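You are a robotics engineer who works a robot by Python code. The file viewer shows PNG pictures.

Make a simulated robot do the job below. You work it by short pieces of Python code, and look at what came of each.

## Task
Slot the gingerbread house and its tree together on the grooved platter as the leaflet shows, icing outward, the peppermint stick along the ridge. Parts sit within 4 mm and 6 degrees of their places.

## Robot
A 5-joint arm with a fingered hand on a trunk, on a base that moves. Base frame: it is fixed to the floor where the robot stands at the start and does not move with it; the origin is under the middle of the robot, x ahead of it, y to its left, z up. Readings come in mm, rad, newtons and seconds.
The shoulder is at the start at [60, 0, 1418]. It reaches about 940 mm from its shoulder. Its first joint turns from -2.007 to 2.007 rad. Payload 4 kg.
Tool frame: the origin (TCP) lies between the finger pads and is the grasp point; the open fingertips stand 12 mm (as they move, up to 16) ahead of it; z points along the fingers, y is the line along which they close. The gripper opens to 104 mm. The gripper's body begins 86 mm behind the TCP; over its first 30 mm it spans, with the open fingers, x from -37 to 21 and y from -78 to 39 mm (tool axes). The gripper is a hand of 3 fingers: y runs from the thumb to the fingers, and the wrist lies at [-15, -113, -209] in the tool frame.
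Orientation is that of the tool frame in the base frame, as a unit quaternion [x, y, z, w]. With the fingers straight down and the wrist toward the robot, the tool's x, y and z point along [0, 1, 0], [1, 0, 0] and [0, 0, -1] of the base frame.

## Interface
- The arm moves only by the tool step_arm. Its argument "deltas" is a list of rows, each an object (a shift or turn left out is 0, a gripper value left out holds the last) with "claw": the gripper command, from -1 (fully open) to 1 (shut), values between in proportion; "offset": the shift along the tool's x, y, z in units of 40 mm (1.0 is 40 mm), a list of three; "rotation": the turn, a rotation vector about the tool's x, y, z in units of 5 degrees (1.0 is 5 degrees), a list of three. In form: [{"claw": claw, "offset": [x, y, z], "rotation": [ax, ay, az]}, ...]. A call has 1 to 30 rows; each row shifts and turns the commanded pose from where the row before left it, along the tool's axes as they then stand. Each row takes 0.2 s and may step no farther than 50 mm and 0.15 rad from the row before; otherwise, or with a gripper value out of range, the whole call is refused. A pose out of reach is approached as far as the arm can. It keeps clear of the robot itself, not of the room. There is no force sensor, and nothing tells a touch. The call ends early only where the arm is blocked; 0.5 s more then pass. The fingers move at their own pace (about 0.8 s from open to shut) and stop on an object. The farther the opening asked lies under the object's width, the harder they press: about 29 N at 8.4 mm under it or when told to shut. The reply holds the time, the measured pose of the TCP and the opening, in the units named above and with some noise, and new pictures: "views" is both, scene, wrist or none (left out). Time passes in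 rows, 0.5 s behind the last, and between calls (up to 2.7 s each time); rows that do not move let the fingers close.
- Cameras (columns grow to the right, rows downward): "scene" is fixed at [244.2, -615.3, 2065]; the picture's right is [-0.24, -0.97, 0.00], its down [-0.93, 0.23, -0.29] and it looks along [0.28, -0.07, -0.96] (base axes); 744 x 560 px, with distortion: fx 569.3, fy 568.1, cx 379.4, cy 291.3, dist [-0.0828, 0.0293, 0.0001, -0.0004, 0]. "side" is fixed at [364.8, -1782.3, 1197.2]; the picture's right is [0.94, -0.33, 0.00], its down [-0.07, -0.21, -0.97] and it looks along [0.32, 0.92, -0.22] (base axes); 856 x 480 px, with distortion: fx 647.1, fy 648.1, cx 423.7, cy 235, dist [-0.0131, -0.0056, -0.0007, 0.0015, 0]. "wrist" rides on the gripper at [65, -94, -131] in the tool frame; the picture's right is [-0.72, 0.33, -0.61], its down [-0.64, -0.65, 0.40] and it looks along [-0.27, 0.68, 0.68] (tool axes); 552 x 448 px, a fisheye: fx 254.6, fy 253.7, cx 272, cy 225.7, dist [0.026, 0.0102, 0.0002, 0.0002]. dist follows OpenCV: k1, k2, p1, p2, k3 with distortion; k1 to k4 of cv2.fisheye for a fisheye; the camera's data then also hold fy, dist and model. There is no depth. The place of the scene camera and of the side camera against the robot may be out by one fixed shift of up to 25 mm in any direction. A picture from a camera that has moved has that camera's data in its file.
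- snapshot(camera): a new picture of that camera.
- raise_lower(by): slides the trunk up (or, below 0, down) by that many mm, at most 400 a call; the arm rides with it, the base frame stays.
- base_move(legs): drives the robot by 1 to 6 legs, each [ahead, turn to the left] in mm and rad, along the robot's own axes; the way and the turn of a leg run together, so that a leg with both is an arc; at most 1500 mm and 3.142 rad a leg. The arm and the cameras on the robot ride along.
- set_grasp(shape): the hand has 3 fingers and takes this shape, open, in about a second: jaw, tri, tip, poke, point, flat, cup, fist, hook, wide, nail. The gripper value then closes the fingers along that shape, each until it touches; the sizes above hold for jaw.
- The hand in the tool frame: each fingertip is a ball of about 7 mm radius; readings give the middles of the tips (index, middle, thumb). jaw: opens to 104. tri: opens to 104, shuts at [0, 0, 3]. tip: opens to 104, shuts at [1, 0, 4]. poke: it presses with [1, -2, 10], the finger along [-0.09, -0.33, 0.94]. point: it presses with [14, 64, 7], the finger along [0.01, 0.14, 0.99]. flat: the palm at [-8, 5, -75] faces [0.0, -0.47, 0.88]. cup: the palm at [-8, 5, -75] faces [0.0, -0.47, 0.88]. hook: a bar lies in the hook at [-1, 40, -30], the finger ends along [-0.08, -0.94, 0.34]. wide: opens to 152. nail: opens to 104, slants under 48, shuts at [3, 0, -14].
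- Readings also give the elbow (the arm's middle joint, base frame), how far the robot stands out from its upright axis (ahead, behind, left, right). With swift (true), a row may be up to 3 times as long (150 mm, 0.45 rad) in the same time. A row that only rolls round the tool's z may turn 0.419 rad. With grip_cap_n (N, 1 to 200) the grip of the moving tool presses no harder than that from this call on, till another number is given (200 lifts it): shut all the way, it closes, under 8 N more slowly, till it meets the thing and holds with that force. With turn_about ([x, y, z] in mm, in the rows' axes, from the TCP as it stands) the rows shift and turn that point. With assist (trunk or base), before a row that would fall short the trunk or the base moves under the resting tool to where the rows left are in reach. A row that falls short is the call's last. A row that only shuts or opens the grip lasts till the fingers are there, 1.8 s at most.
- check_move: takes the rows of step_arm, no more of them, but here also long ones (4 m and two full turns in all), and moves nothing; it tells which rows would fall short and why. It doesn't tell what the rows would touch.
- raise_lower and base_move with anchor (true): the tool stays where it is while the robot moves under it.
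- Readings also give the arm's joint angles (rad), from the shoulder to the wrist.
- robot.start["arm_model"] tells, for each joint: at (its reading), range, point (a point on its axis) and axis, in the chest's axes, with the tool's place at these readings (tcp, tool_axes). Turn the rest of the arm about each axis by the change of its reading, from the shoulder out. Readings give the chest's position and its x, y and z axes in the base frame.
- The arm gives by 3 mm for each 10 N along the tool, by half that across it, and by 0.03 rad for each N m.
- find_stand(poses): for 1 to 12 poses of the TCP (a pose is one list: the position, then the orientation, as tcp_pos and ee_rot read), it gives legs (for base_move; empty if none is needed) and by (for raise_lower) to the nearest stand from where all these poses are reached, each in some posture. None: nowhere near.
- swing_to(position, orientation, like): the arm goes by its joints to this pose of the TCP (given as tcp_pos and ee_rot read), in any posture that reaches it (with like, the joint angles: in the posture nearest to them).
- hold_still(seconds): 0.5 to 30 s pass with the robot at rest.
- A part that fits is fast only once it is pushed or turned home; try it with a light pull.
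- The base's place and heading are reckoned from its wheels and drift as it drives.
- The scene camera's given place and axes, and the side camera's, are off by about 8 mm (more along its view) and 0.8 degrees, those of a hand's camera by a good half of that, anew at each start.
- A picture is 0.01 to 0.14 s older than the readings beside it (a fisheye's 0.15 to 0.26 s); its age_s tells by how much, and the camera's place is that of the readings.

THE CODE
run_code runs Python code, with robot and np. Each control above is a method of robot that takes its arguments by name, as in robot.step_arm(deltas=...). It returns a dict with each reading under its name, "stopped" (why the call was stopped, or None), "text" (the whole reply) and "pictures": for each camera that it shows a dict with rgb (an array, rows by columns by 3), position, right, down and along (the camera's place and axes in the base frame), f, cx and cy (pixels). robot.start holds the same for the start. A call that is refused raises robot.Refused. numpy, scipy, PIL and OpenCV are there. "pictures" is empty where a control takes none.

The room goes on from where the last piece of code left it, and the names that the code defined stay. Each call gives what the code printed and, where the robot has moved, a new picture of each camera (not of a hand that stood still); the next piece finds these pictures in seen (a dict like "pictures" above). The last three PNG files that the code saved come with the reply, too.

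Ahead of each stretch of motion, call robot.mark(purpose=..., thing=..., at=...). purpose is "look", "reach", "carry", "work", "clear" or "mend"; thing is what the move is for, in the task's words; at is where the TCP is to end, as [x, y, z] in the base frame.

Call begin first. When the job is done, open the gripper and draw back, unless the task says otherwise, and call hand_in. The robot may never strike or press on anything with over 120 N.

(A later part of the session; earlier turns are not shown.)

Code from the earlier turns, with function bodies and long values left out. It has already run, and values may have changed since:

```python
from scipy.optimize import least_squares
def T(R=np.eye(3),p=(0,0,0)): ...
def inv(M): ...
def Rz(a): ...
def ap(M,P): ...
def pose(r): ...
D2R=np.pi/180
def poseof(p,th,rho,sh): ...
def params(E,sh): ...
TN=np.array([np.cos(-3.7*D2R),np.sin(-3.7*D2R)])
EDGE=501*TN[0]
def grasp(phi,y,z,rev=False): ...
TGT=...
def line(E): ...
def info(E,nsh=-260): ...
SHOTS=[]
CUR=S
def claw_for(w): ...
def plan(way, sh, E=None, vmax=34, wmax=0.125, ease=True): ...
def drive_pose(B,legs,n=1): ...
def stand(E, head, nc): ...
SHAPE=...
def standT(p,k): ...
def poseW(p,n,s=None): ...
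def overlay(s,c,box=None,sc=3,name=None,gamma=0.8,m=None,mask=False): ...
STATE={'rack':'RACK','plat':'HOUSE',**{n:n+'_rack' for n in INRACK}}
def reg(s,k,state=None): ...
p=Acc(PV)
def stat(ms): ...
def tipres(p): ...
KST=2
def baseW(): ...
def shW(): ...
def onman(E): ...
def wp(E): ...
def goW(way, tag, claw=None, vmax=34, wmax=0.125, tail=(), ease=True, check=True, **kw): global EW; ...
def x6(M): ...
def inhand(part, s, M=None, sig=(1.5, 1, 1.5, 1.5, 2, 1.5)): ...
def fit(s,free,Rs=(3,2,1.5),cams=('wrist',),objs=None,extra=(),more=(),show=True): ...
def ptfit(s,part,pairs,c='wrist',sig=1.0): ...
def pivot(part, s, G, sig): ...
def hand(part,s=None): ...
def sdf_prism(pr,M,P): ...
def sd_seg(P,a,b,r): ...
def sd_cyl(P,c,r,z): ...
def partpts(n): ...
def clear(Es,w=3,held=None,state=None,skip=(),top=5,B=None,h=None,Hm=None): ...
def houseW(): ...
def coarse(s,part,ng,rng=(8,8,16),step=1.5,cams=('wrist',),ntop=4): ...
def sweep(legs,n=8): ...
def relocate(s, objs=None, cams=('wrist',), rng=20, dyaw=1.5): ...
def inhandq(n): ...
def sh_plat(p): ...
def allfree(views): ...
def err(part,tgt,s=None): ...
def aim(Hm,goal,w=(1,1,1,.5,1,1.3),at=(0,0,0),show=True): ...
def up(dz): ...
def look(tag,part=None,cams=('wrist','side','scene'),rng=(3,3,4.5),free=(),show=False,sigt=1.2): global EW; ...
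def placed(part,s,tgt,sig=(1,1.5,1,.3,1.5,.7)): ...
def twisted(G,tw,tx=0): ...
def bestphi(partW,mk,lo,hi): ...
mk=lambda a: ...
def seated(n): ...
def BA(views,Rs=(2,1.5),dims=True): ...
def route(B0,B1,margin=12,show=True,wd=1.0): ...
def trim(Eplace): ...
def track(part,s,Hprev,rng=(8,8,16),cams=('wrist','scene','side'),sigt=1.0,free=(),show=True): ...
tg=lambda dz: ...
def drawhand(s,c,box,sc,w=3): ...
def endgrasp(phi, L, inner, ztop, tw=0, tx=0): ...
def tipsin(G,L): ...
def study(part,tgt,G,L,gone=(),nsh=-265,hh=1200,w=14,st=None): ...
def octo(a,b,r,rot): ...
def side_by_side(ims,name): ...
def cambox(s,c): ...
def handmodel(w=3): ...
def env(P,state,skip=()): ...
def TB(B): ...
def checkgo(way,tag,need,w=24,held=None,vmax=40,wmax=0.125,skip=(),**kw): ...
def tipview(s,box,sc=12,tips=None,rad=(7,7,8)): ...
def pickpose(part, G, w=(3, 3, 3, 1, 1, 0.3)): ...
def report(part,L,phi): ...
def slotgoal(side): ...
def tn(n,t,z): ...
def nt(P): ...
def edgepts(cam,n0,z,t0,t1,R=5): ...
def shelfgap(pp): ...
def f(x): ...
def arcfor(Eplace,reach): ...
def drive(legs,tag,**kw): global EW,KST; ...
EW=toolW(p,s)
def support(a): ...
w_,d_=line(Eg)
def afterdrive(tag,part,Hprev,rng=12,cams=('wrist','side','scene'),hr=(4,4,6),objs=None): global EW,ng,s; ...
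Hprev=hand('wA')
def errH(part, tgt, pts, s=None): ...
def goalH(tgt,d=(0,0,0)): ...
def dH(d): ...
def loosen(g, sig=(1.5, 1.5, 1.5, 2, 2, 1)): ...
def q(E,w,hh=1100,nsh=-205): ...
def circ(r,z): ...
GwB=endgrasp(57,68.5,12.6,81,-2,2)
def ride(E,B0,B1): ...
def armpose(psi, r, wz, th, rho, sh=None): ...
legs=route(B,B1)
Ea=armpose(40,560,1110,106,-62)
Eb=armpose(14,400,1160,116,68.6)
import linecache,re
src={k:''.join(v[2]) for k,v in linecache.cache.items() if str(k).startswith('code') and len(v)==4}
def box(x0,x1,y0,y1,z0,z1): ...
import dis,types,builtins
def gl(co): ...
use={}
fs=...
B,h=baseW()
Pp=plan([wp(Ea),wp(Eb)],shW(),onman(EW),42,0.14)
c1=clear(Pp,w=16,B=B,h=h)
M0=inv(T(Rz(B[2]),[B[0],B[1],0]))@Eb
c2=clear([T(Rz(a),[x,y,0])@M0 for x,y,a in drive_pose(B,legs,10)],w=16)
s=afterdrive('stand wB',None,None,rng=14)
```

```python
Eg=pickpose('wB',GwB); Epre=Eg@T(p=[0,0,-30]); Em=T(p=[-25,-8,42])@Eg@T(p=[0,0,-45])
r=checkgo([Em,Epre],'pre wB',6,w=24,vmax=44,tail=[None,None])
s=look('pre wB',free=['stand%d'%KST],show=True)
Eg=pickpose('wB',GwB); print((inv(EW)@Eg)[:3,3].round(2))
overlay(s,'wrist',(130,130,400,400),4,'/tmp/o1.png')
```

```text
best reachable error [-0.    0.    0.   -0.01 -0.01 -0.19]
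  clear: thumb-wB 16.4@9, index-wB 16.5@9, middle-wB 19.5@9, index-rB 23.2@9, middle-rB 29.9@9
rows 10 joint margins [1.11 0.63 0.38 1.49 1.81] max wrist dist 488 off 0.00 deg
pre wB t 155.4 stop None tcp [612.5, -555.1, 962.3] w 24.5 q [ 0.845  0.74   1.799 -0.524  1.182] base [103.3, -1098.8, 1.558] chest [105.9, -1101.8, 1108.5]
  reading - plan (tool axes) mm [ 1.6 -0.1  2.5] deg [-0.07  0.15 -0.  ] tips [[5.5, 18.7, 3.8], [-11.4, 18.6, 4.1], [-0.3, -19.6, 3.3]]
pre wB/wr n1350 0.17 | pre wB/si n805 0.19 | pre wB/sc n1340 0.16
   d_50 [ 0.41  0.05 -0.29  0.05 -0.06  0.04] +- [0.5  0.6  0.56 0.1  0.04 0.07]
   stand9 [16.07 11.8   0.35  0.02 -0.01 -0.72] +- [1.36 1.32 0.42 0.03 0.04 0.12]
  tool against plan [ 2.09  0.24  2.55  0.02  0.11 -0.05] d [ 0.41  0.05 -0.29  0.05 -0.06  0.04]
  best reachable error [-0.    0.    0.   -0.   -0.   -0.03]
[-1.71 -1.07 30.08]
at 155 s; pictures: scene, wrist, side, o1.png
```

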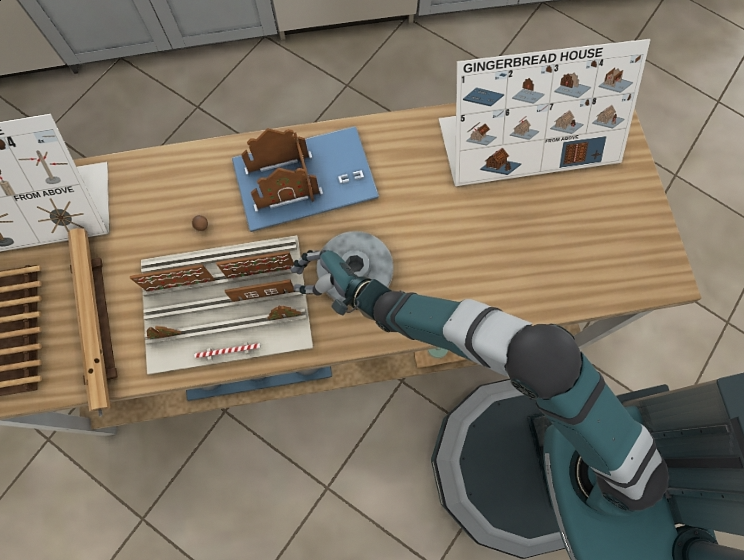

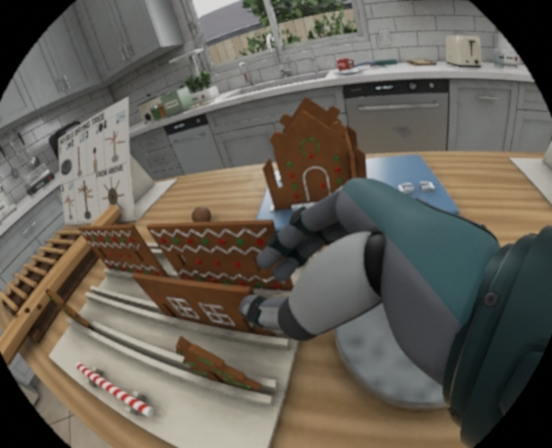

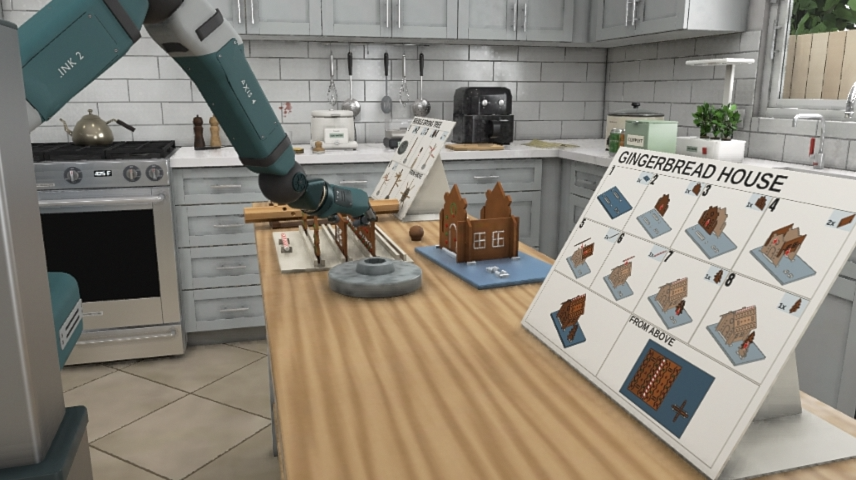

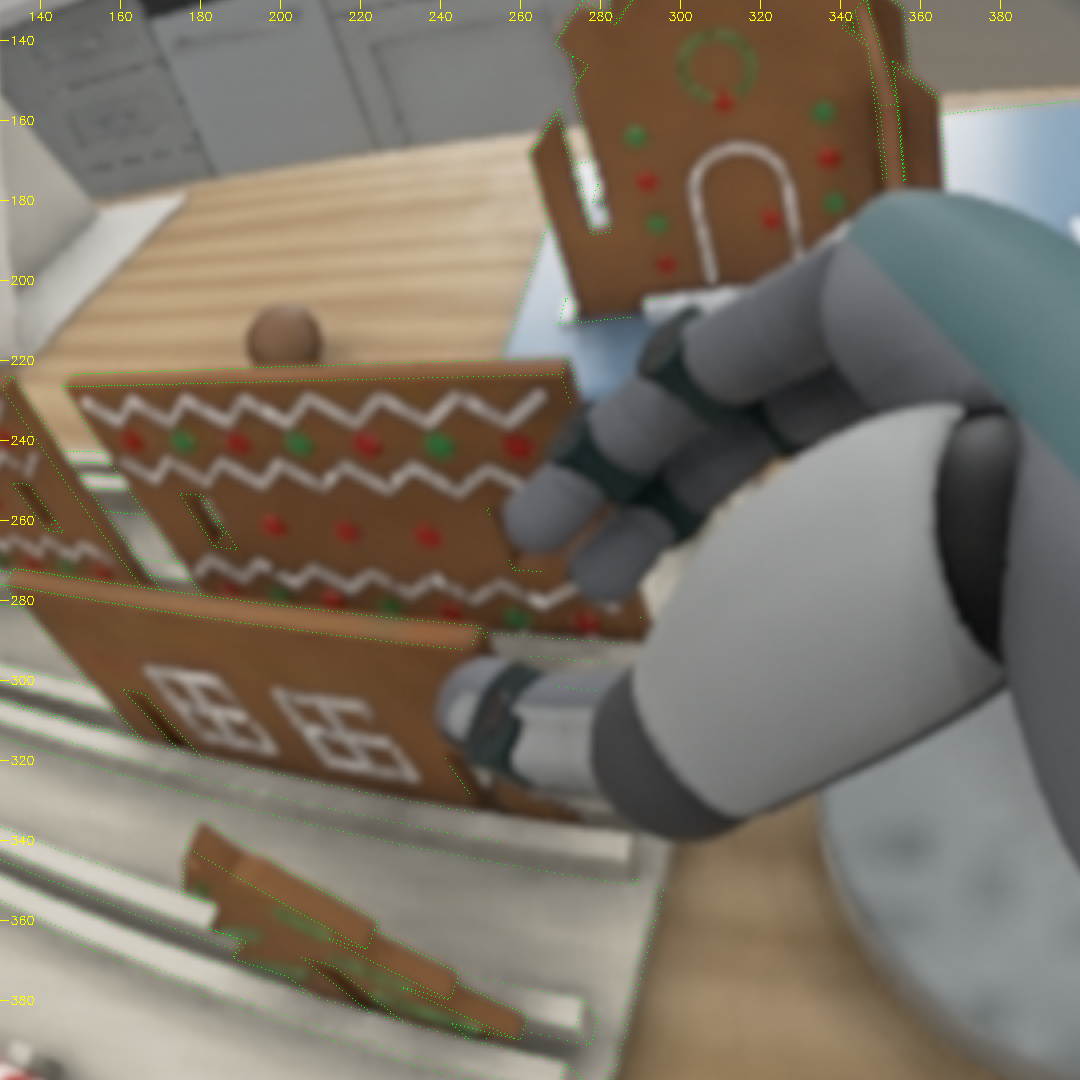

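```python
r=goW([Eg],'down wB',claw=(claw_for(22),claw_for(13)),vmax=10,tail=[None,None],check=False)
s=look('down wB',free=['stand%d'%KST],show=True)
def rackrep(part,L,phi):
    Gr=inv(poseW(p,STATE[part],SHOTS[-1]))@EW; tp=ap(Gr,[[6,8,3],[-11,8,1.7],[0,-7,1.7]]); print('  tips from end',(L-abs(tp[:,1])).round(1),'z',tp[:,2].round(1),'across',Gr[0,3].round(2),'| in hand',x6(inv(Gr)@grasp(phi,*Gr[1:3,3]))[3:].round(1))
rackrep('wB',68.5,57)
overlay(s,'wrist',(130,180,340,380),5,'/tmp/o1.png')
```

```text
rows 5 joint margins [1.11 1.06 0.78 1.49 1.81] max wrist dist 511 off 0.00 deg
down wB t 157.3 stop None tcp [615.1, -532.9, 944.6] w 12.8 q [ 0.822  0.808  1.721 -0.504  1.199] base [103.3, -1098.8, 1.558] chest [106.0, -1101.7, 1108.5]
  reading - plan (tool axes) mm [-1.2  0.3 -1.7] deg [-0.07 -0.13  0.36] tips [[6.6, 13.6, 4.4], [-11.0, 13.6, 4.0], [0.4, -15.1, 2.9]]
down wB/wr n1542 0.18 | down wB/si n749 0.19 | down wB/sc n1311 0.16
   d_51 [-0.03  0.03  0.    0.03 -0.    0.02] +- [0.5  0.6  0.56 0.1  0.04 0.07]
   stand9 [14.79 12.25 -0.02  0.    0.01 -0.73] +- [1.38 1.31 0.42 0.03 0.04 0.12]
  tool against plan [-1.32 -0.04 -1.54  0.03 -0.09  0.32] d [-0.03  0.03  0.    0.03 -0.    0.02]
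  tips from end [11.1  0.7  7.5] z [80.  66.5 76. ] across -1.05 | in hand [ 2.   0.1 -2.4]
at 157 s; pictures: scene, wrist, side, o1.png
```

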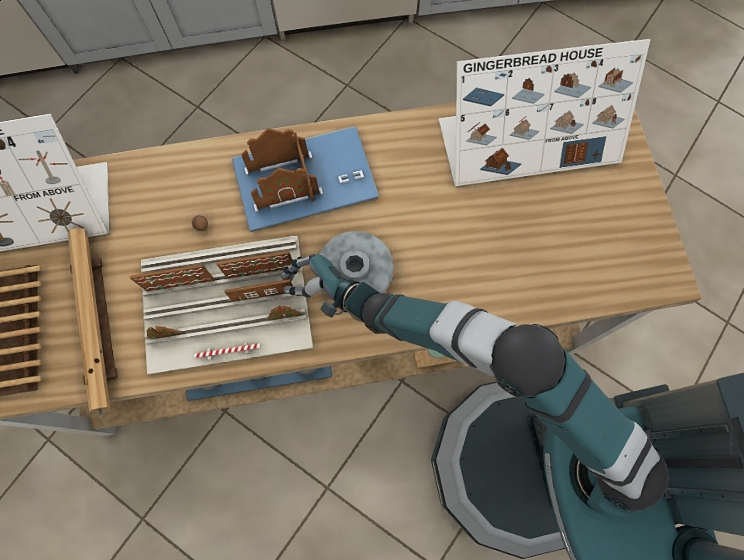

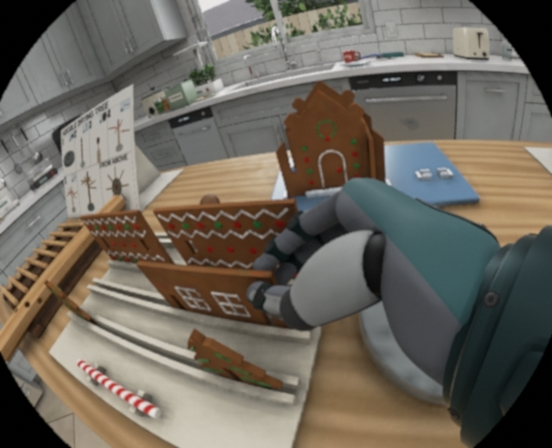

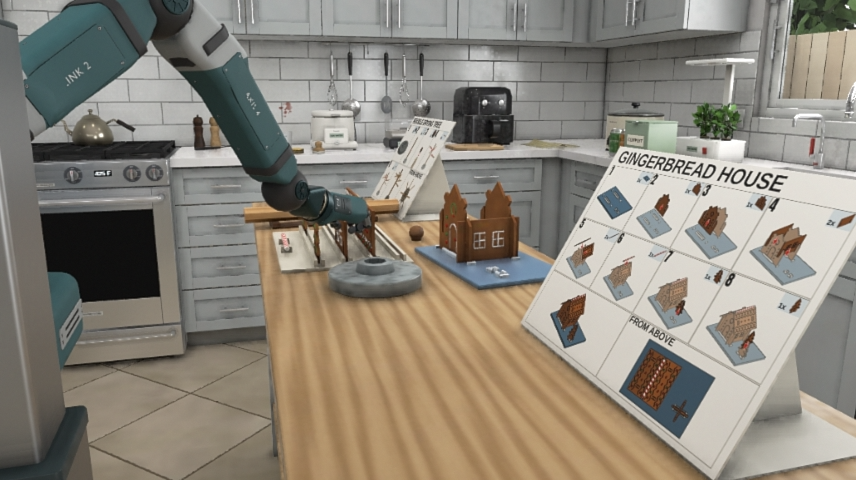

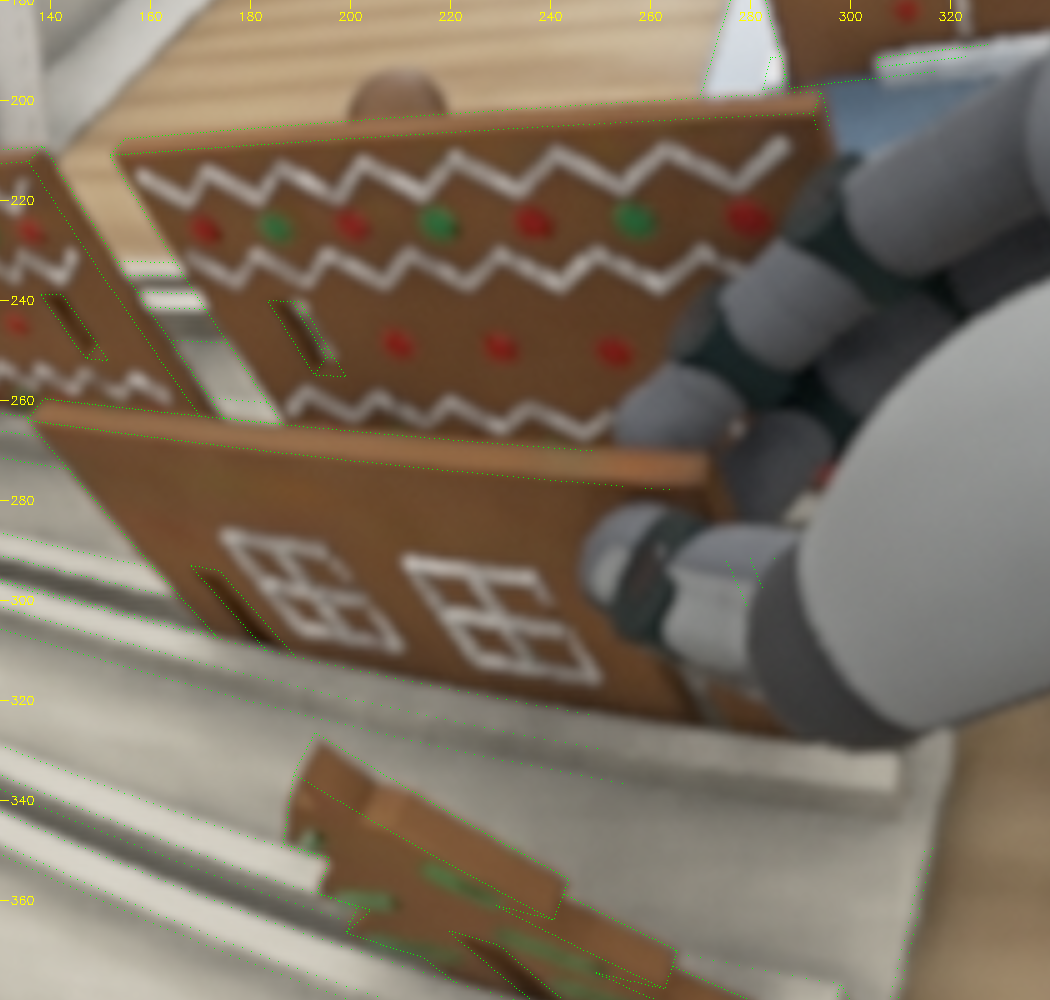

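```python
Rw=poseW(p,'wB_rack')[:3,:3]
E1=T(p=Rw@np.array([0.7,1.9,0.8]))@EW
r=goW([E1],'fine wB',vmax=3,tail=[None],check=False)
Gr=inv(poseW(p,'wB_rack'))@standT(p,KST)@pose(r); print(ap(Gr,[[6,8,3],[-11,8,1.7]]).round(1))
r=goW([],'shut wB',tail=[claw_for(7),1.0,None],grip_cap_n=200)
s=look('grip wB',free=['stand%d'%KST],show=True); rackrep('wB',68.5,57); print(CUR['fingertips'])
overlay(s,'wrist',(130,180,340,380),5,'/tmp/o1.png')
```

```text
rows 2 joint margins [1.13 1.12 0.85 1.51 1.8 ] max wrist dist 511 off 0.00 deg
fine wB t 158.0 stop None tcp [615.8, -531.2, 945.6] w 11.8 q [ 0.82   0.81   1.716 -0.499  1.199] base [103.3, -1098.8, 1.558] chest [105.9, -1101.7, 1108.5]
  reading - plan (tool axes) mm [ 0.2  0.3 -0.4] deg [-0.06 -0.05 -0.1 ] tips [[6.2, 12.5, 4.4], [-11.0, 13.6, 4.0], [0.4, -15.1, 2.9]]
[[  8.3 -55.8  81.2]
 [  7.6 -66.1  67.7]]
shut wB t 159.1 stop None tcp [616.1, -531.4, 945.6] w 6.9 q [ 0.82   0.81   1.716 -0.501  1.197] base [103.3, -1098.8, 1.558] chest [106.0, -1101.7, 1108.5]
  reading - plan (tool axes) mm [ 0.1  0.6 -0.5] deg [-0.02  0.06  0.02] tips [[3.6, 9.1, 2.8], [-11.9, 10.3, 3.1], [0.3, -5.8, 1.5]]
grip wB/wr n1487 0.19 | grip wB/si n756 0.20 | grip wB/sc n1314 0.17
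   d_52 [ 0.07  0.02 -0.06 -0.03  0.04 -0.07] +- [0.5  0.6  0.56 0.1  0.04 0.07]
   stand9 [14.49 12.46  0.06  0.01 -0.01 -0.74] +- [1.38 1.31 0.42 0.03 0.04 0.12]
  tool against plan [ 0.13  0.47 -0.37 -0.03  0.06 -0.08] d [ 0.07  0.02 -0.06 -0.03  0.04 -0.07]
  tips from end [12.7  2.3  9.1] z [81.5 67.9 77.3] across -0.36 | in hand [ 2.   0.1 -2.3]
[[3.6, 9.1, 2.8], [-11.9, 10.3, 3.1], [0.3, -5.8, 1.5]]
at 159 s; pictures: scene, wrist, side, o1.png
```

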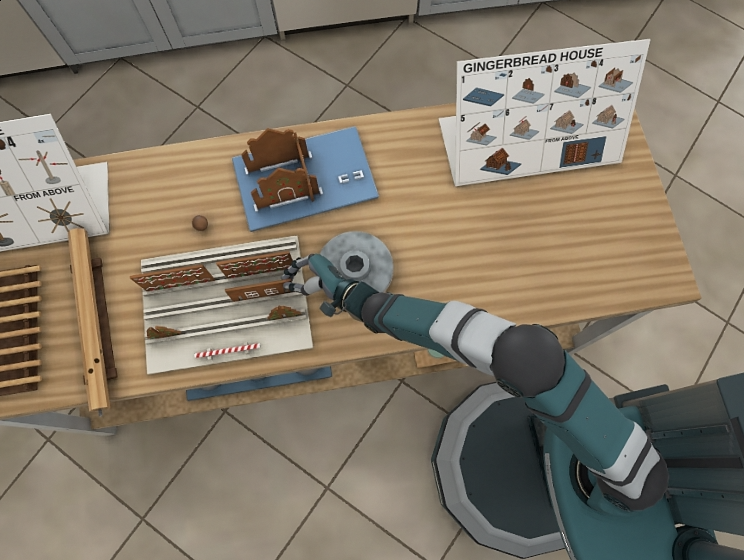

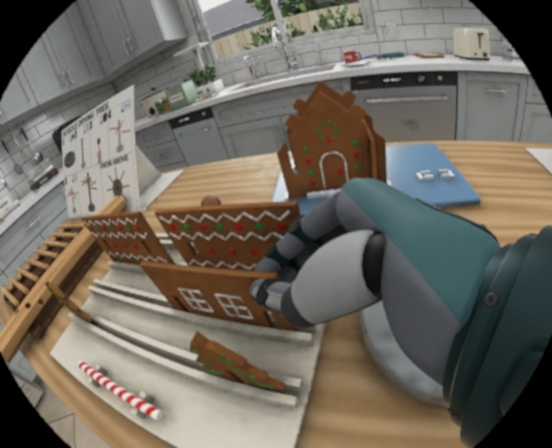

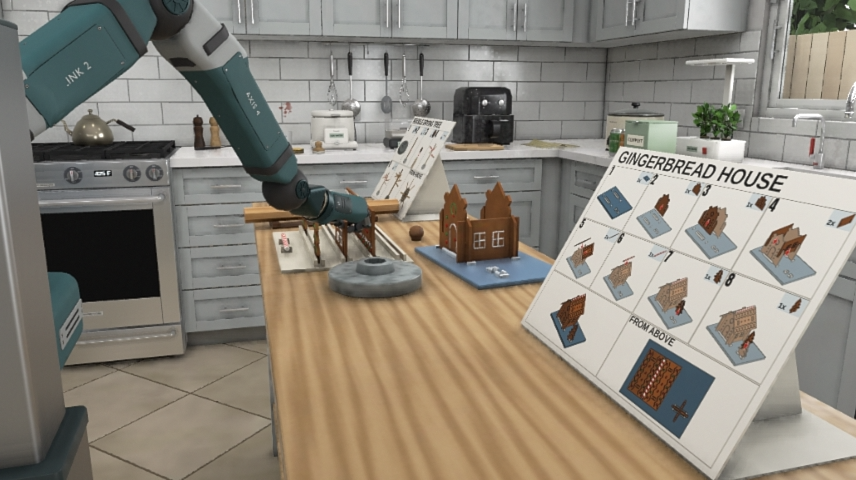

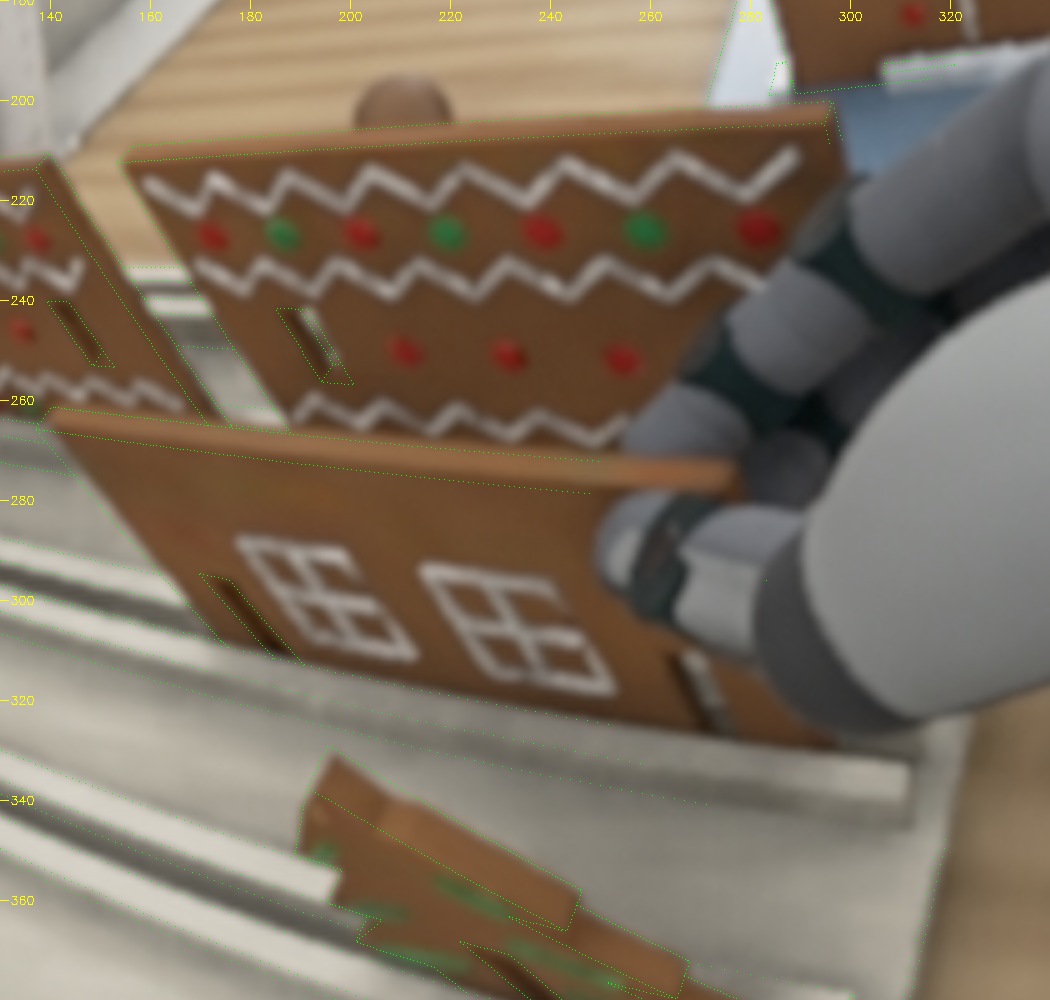

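```python
inhand('wB',s)
robot.mark(purpose='carry',thing='second side wall',at=ap(inv(standT(p,KST))@houseW()@TGT['wL']@GwB,[0,0,0]).tolist())
r=goW([up(32)@EW],'lift wB',vmax=8,tail=[None,None,None],check=False)
s=look('lift wB','wB',rng=(6,9,12),cams=('wrist','scene','side'),show=True); report('wB',68.5,57); print('vs rack',x6(inv(poseW(p,'wB_rack'))@poseW(p,STATE['wB'],s)))
side_by_side([overlay(s,'wrist',(120,170,340,370),5),overlay(s,'scene',(210,230,340,340),7)],'/tmp/a.png')
```

```text
rows 5 joint margins [1.13 1.06 0.84 1.51 1.8 ] max wrist dist 511 off 0.00 deg
lift wB t 160.8 stop None tcp [615.3, -531.8, 977.1] w 6.8 q [ 0.822  0.742  1.726 -0.443  1.197] base [103.3, -1098.8, 1.558] chest [106.0, -1101.6, 1108.5]
  reading - plan (tool axes) mm [-0.7 -0.6 -0.3] deg [-0.06 -0.16 -0.06] tips [[4.8, 8.5, 3.2], [-11.9, 10.3, 3.1], [0.3, -5.8, 1.5]]
lift wB/wr n1322 0.18 | lift wB/sc n1263 0.16 | lift wB/si n854 0.19
   d_53 [-0.43  1.13 -0.02  0.07  0.05  0.07] +- [0.11 0.06 0.1  0.02 0.03 0.03]
   wB_h53_g [ 0.53  1.4   0.01  2.46 -3.25  2.22] +- [0.39 0.28 0.47 0.16 0.21 0.18]
  tool against plan [-0.96  0.51 -0.09  0.02 -0.04  0.04] d [-0.43  1.13 -0.02  0.07  0.05  0.07]
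  tips from end [11.7  3.2  9. ] z [80.6 66.2 76.9] across [ 7.   8.8 -7.4] | in hand [ 4.54 -3.11  0.02]
vs rack [-3.34 -4.8  28.58 -3.13  3.39  0.85]
at 161 s; pictures: scene, wrist, side
```

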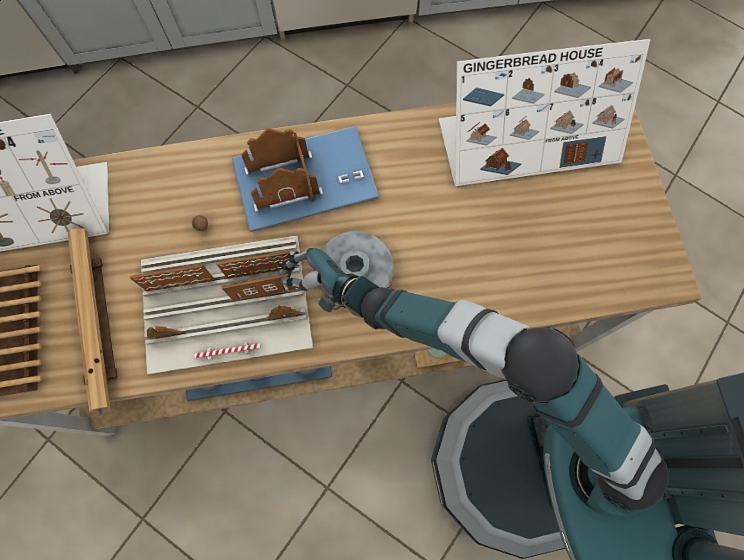

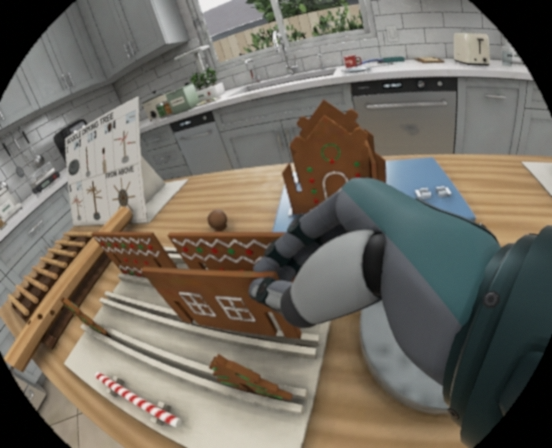

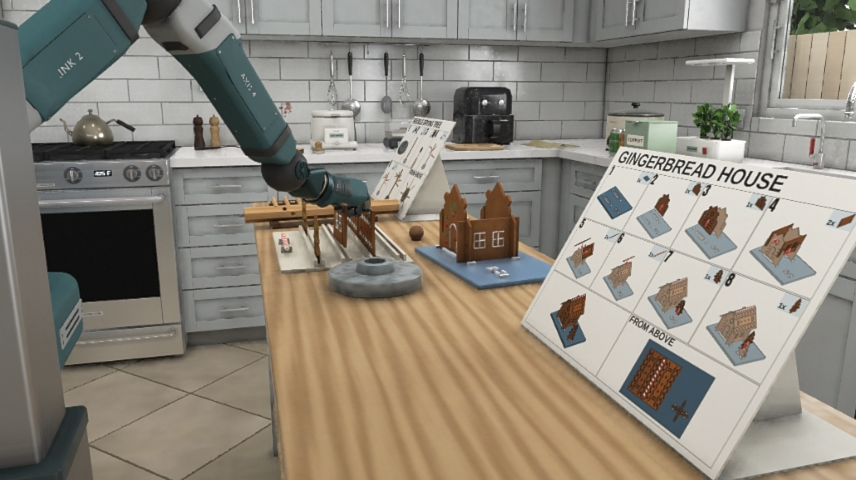

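```python
Hm=hand('wB'); Eplace=goalH('wL')@inv(Hm); print(info(Eplace,-275))
psi_,th_,rho_,_=params(Eplace,stand(Eplace,0.8,-315)[:2]+60*np.array([np.cos(.8),np.sin(.8)])); print(psi_/D2R,th_/D2R,rho_/D2R)
Ea=up(45)@EW; Eb=armpose(36,450,line(Eplace)[0][2]+165,th_/D2R,rho_/D2R)
r=checkgo([Ea,Eb],'raise wB',12,w=6,held='wB',vmax=28,tail=[None,None])
s=look('raise wB','wB',rng=(4,4,6),cams=('wrist','scene','side')); report('wB',68.5,57)
Hm=hand('wB'); Eplace=goalH('wL')@inv(Hm); print(info(Eplace,-275)); clear([Eplace],w=6,skip=('gF','wB'))
B,h=baseW(); B1=stand(T(p=Eplace[:3,3])@T(Rz(1.0*D2R))@T(p=-Eplace[:3,3])@Eplace,48*D2R,-320); print(B,B1)
```

```text
psi -42.5 th 111.8 roll   69.1 reach  586 wrist z 1034 shoulder  226    11
-42.46977679491049 111.83608784640681 69.06576374563635
  clear: wB-rack 22.9@0, middle-rB 27.3@0, index-rB 34.9@0, wB-table 41.4@0, thumb-tB 45.1@0
rows 8 joint margins [1.04 0.7  0.64 1.59 1.8 ] max wrist dist 508 off 0.00 deg
raise wB t 162.9 stop None tcp [617.8, -610.2, 1111.8] w 6.4 q [ 0.911  0.38   1.929 -0.36   1.204] base [103.3, -1098.8, 1.558] chest [106.1, -1101.6, 1108.5]
  reading - plan (tool axes) mm [-0.5 -2.4  0.3] deg [ 0.08 -0.07 -0.12] tips [[4.8, 8.5, 3.2], [-11.2, 8.3, 3.1], [0.3, -5.8, 1.5]]
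  tool against plan [ 0.32 -2.02  0.24  0.15  0.07 -0.1 ] d [ 0.28  0.63 -0.46  0.1   0.09  0.03]
  tips from end [12.6  4.2  9.9] z [81.3 67.6 77.6] across [ 6.5  6.3 -7.9] | in hand [ 5.26 -1.79 -0.05]
psi -43.6 th 112.5 roll   67.8 reach  601 wrist z 1038 shoulder  228    33
  clear: ring-rB 3.4@0, palm-rB 14.8@0, wrist-rB 15.2@0, wrist-rA 24.2@0, ring-rA 35.6@0
[  120.399 -1089.299     1.541] [178.865 -22.672   0.838]
at 163 s; pictures: scene, wrist, side
```

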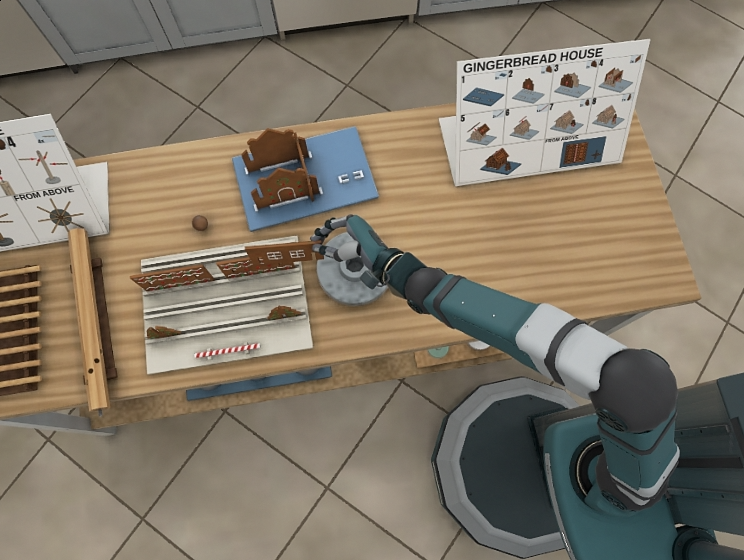

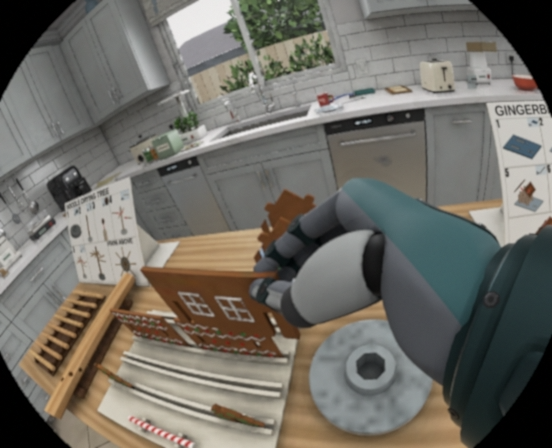

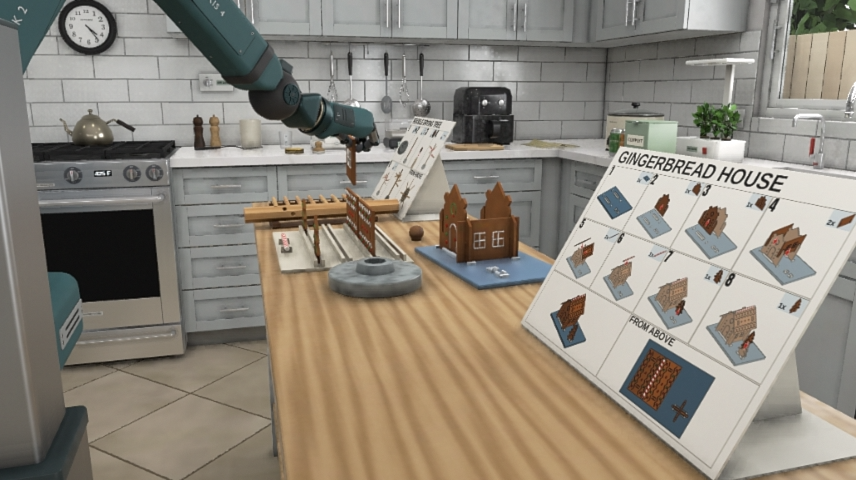

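```python
def route2(B0,B1,n=2):
    # two legs: a long, nearly straight one and a short arc at the end
    def f(x):
        e=drive_pose(B0,x.reshape(-1,2)*[100,1])[-1]-B1; return np.r_[e[:2],e[2]*1000,0.01*(x[2]-1.2)]
    d=B1[:2]-B0[:2]; sg=np.sign(d@[np.cos(B0[2]),np.sin(B0[2])])
    x=least_squares(f,[sg*np.linalg.norm(d)/100-1,0,1.2,B1[2]-B0[2]]).x; l=x.reshape(-1,2)*[100,1]; pp=drive_pose(B0,l,10)
    print('legs',np.c_[l[:,0].round(0),(l[:,1]/D2R).round(1)].tolist(),'n from %.0f to %.0f'%((pp[:,:2]@TN-EDGE).min(),(pp[:,:2]@TN-EDGE).max())); return l
legs=route2(B,B1)
c2=clear(sweep(legs,14),w=6,held='wB'); assert c2>35
Hprev=hand('wB')
r=drive(legs,'drive wL')
Eplace=goalH('wL')@inv(Hprev); w_,d_=line(Eplace)
E1=poseof(*wp(T(p=-70*np.r_[d_,0]+[0,0,163])@Eplace),shW())
print(np.round(np.array(params(EW,shW()))/D2R,1),np.round(np.array(params(E1,shW()))/D2R,1))
Pp=plan([wp(E1)],shW(),onman(EW),40); B,h=baseW(); print(len(Pp),B); clear(Pp,w=6,held='wB',B=B,h=h,Hm=Hprev)
```

```text
legs [[957.0, 1.4], [120.0, -41.7]] n from -355 to -313
  clear: wB-leaflet -1.2@27, wB-rB 74.4@0, wB-rA 76.4@1, wB-tA 86.0@4, wB-tB 90.0@0
Traceback (most recent call last):
  File "code106", line 9, in <module>
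    c2=clear(sweep(legs,14),w=6,held='wB'); assert c2>35
                                                   ^^^^^
AssertionError
at 163 s; pictures: none, as the robot has not moved
```

```python
B,h=baseW()
Eb=armpose(20,320,line(Eplace)[0][2]+160,th_/D2R,rho_/D2R)
M0=inv(T(Rz(B[2]),[B[0],B[1],0]))@Eb; c2=clear([T(Rz(a),[x,y,0])@M0 for x,y,a in drive_pose(B,legs,14)],w=6,held='wB'); assert c2>35
r=checkgo([Eb],'draw in wB',30,w=6,held='wB',vmax=34)
Hprev=hand('wB')
r=drive(legs,'drive wL')
Eplace=goalH('wL')@inv(Hprev); w_,d_=line(Eplace)
E1=poseof(*wp(T(p=-70*np.r_[d_,0]+[0,0,163])@Eplace),shW())
print(np.round(np.array(params(EW,shW()))/D2R,1),np.round(np.array(params(E1,shW()))/D2R,1))
Pp=plan([wp(E1)],shW(),onman(EW),40); B,h=baseW(); print(len(Pp),B); clear(Pp,w=6,held='wB',B=B,h=h,Hm=Hprev)
```

```text
clear: wB-rB 66.0@1, wB-rA 68.5@4, wB-tA 78.4@7, wB-tB 81.4@3, wB-leaflet 102.3@27
  clear: wB-rB 69.6@2, wB-tB 98.0@0, wB-disc 126.4@2, wB-rA 147.0@0, middle-rB 151.2@0
rows 8 joint margins [0.76 0.39 0.2  1.52 1.8 ] max wrist dist 448 off 0.00 deg
draw in wB t 164.9 stop None tcp [594.3, -815.5, 1111.9] w 5.6 q [ 1.192  0.07   2.375 -0.501  1.206] base [103.3, -1098.8, 1.558] chest [105.9, -1101.7, 1108.5]
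  reading - plan (tool axes) mm [-0.8 -2.6 -2. ] deg [-0.2   0.3  -0.18] tips [[5.2, 8.0, 2.8], [-11.2, 8.3, 3.1], [0.3, -5.8, 1.5]]
drive wL t 172.1 stop None tcp [711.3, -136.4, 1111.6] w 5.9 q [ 1.194  0.072  2.374 -0.499  1.204] base [150.8, -34.2, 0.839] chest [153.7, -31.7, 1108.6]
[-20.8 111.6  69.   -0.2] [-42.8 112.6  68.3   0. ]
10 [182.075 -19.951   0.828]
  clear: wB-rA 68.2@2, wB-gF 69.2@9, wB-gB 74.7@9, wB-leaflet 85.7@1, wB-rB 94.0@6
at 172 s; pictures: scene, wrist, side
```

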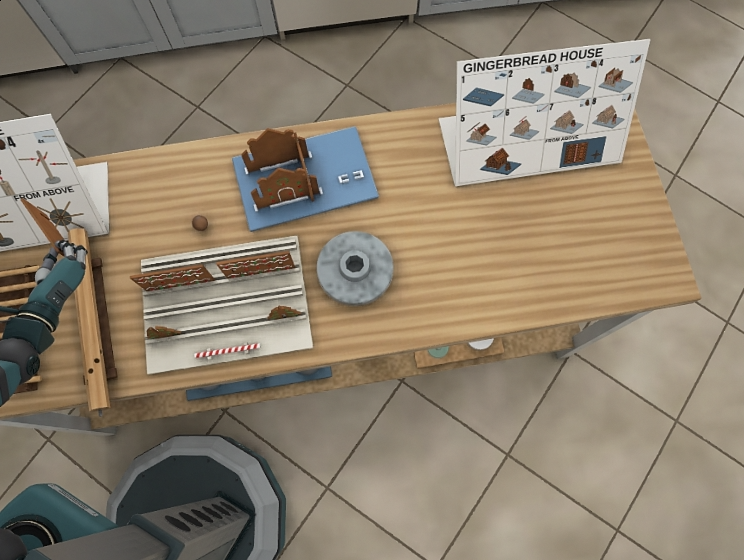

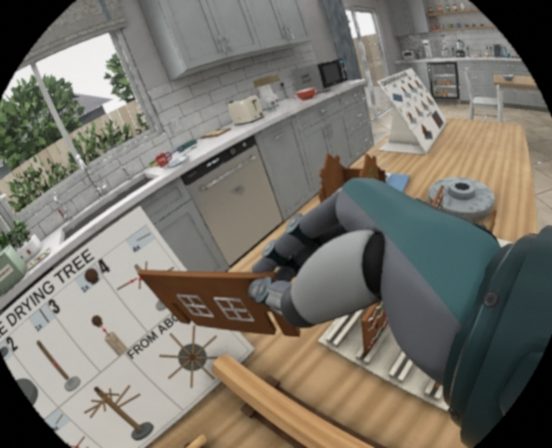

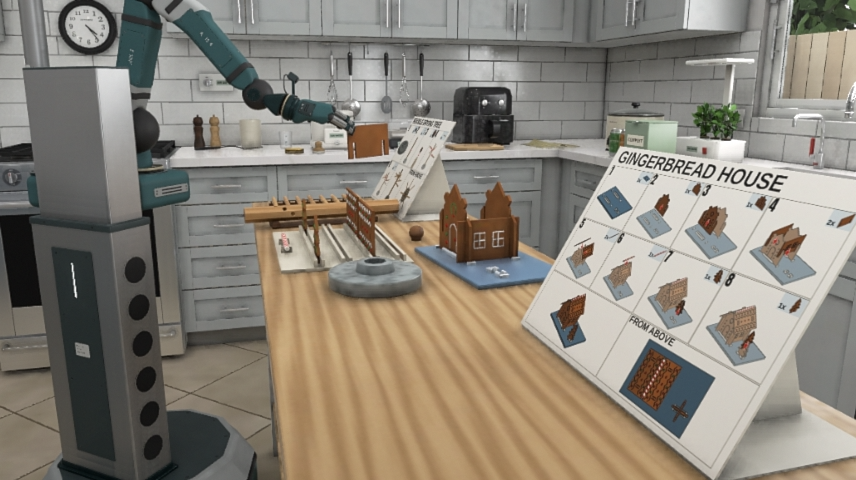

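```python
r=goW([E1],'wL approach',vmax=38,tail=[None,None])
s=afterdrive('wL approach','wB',Hprev,rng=18,hr=(6,6,7.5))
report('wB',68.5,57); print(err('wB','wL').round(2))
Eg=aim(hand('wB'),goalH('wL'),w=(1,1,1,2,2,1)); print(baseW(),'r',np.linalg.norm(line(Eg)[0]-shW())); clear([Eg],w=6,skip=('gF','wB'))
print(trim(goalH('wL')@inv(hand('wB'))))
overlay(s,'wrist',(100,130,460,400),4,'/tmp/o1.png')
```

```text
rows 10 joint margins [0.38 0.41 0.22 1.52 1.8 ] max wrist dist 536 off 0.00 deg
wL approach t 174.6 stop None tcp [772.1, -458.0, 1113.0] w 5.9 q [ 1.576  0.574  1.599 -0.209  1.19 ] base [150.8, -34.2, 0.839] chest [153.5, -31.8, 1108.6]
  reading - plan (tool axes) mm [ 0.8 -0.7 -1.7] deg [-0.05 -0.08 -0.01] tips [[6.1, 7.9, 3.2], [-11.2, 8.3, 3.1], [0.3, -5.8, 1.5]]
relocate [ 0.7  0.  -2.   0. ] 741
wL approach/wr n664 0.17
   d_55 [-0.43 -0.02  0.26 -0.    0.01  0.01] +- [0.51 0.6  0.57 0.11 0.06 0.09]
   stand10 [30.63 10.4  -0.35  0.02  0.02 -0.92] +- [1.35 1.72 0.43 0.04 0.03 0.13]
wL approach/wr n673 0.18 | wL approach/si n1009 0.18 | wL approach/sc n965 0.17
   d_55 [-0.22 -0.01  0.14  0.08 -0.01  0.15] +- [0.51 0.6  0.57 0.11 0.06 0.08]
   stand10 [30.68  9.85 -0.18  0.03  0.01 -0.91] +- [1.34 1.68 0.43 0.04 0.03 0.13]
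   wB_h55_g [ 0.35 -0.9  -0.73  0.3  -0.   -2.71] +- [0.32 0.25 0.23 0.12 0.17 0.11]
  tips from end [13.4  4.4 10.4] z [81.4 66.6 77.2] across [ 7.1  6.7 -6.9] | in hand [ 5.52 -1.92 -2.76]
[-47.69 -47.77 164.79  -0.01  -1.7    2.06]
  best reachable error [ 0.07 -0.07  0.    0.14  0.13  1.47]
(array([184.44 , -22.482,   0.825]), np.float64(1108.4191209700198)) r 602.3392908738817
  clear: ring-rB 4.8@0, palm-rB 15.9@0, wrist-rB 17.5@0, wrist-rA 29.1@0, ring-rA 40.3@0
(23.36705677916159, array([0.679, 0.735, 0.   ]))
at 175 s; pictures: scene, wrist, side, o1.png
```

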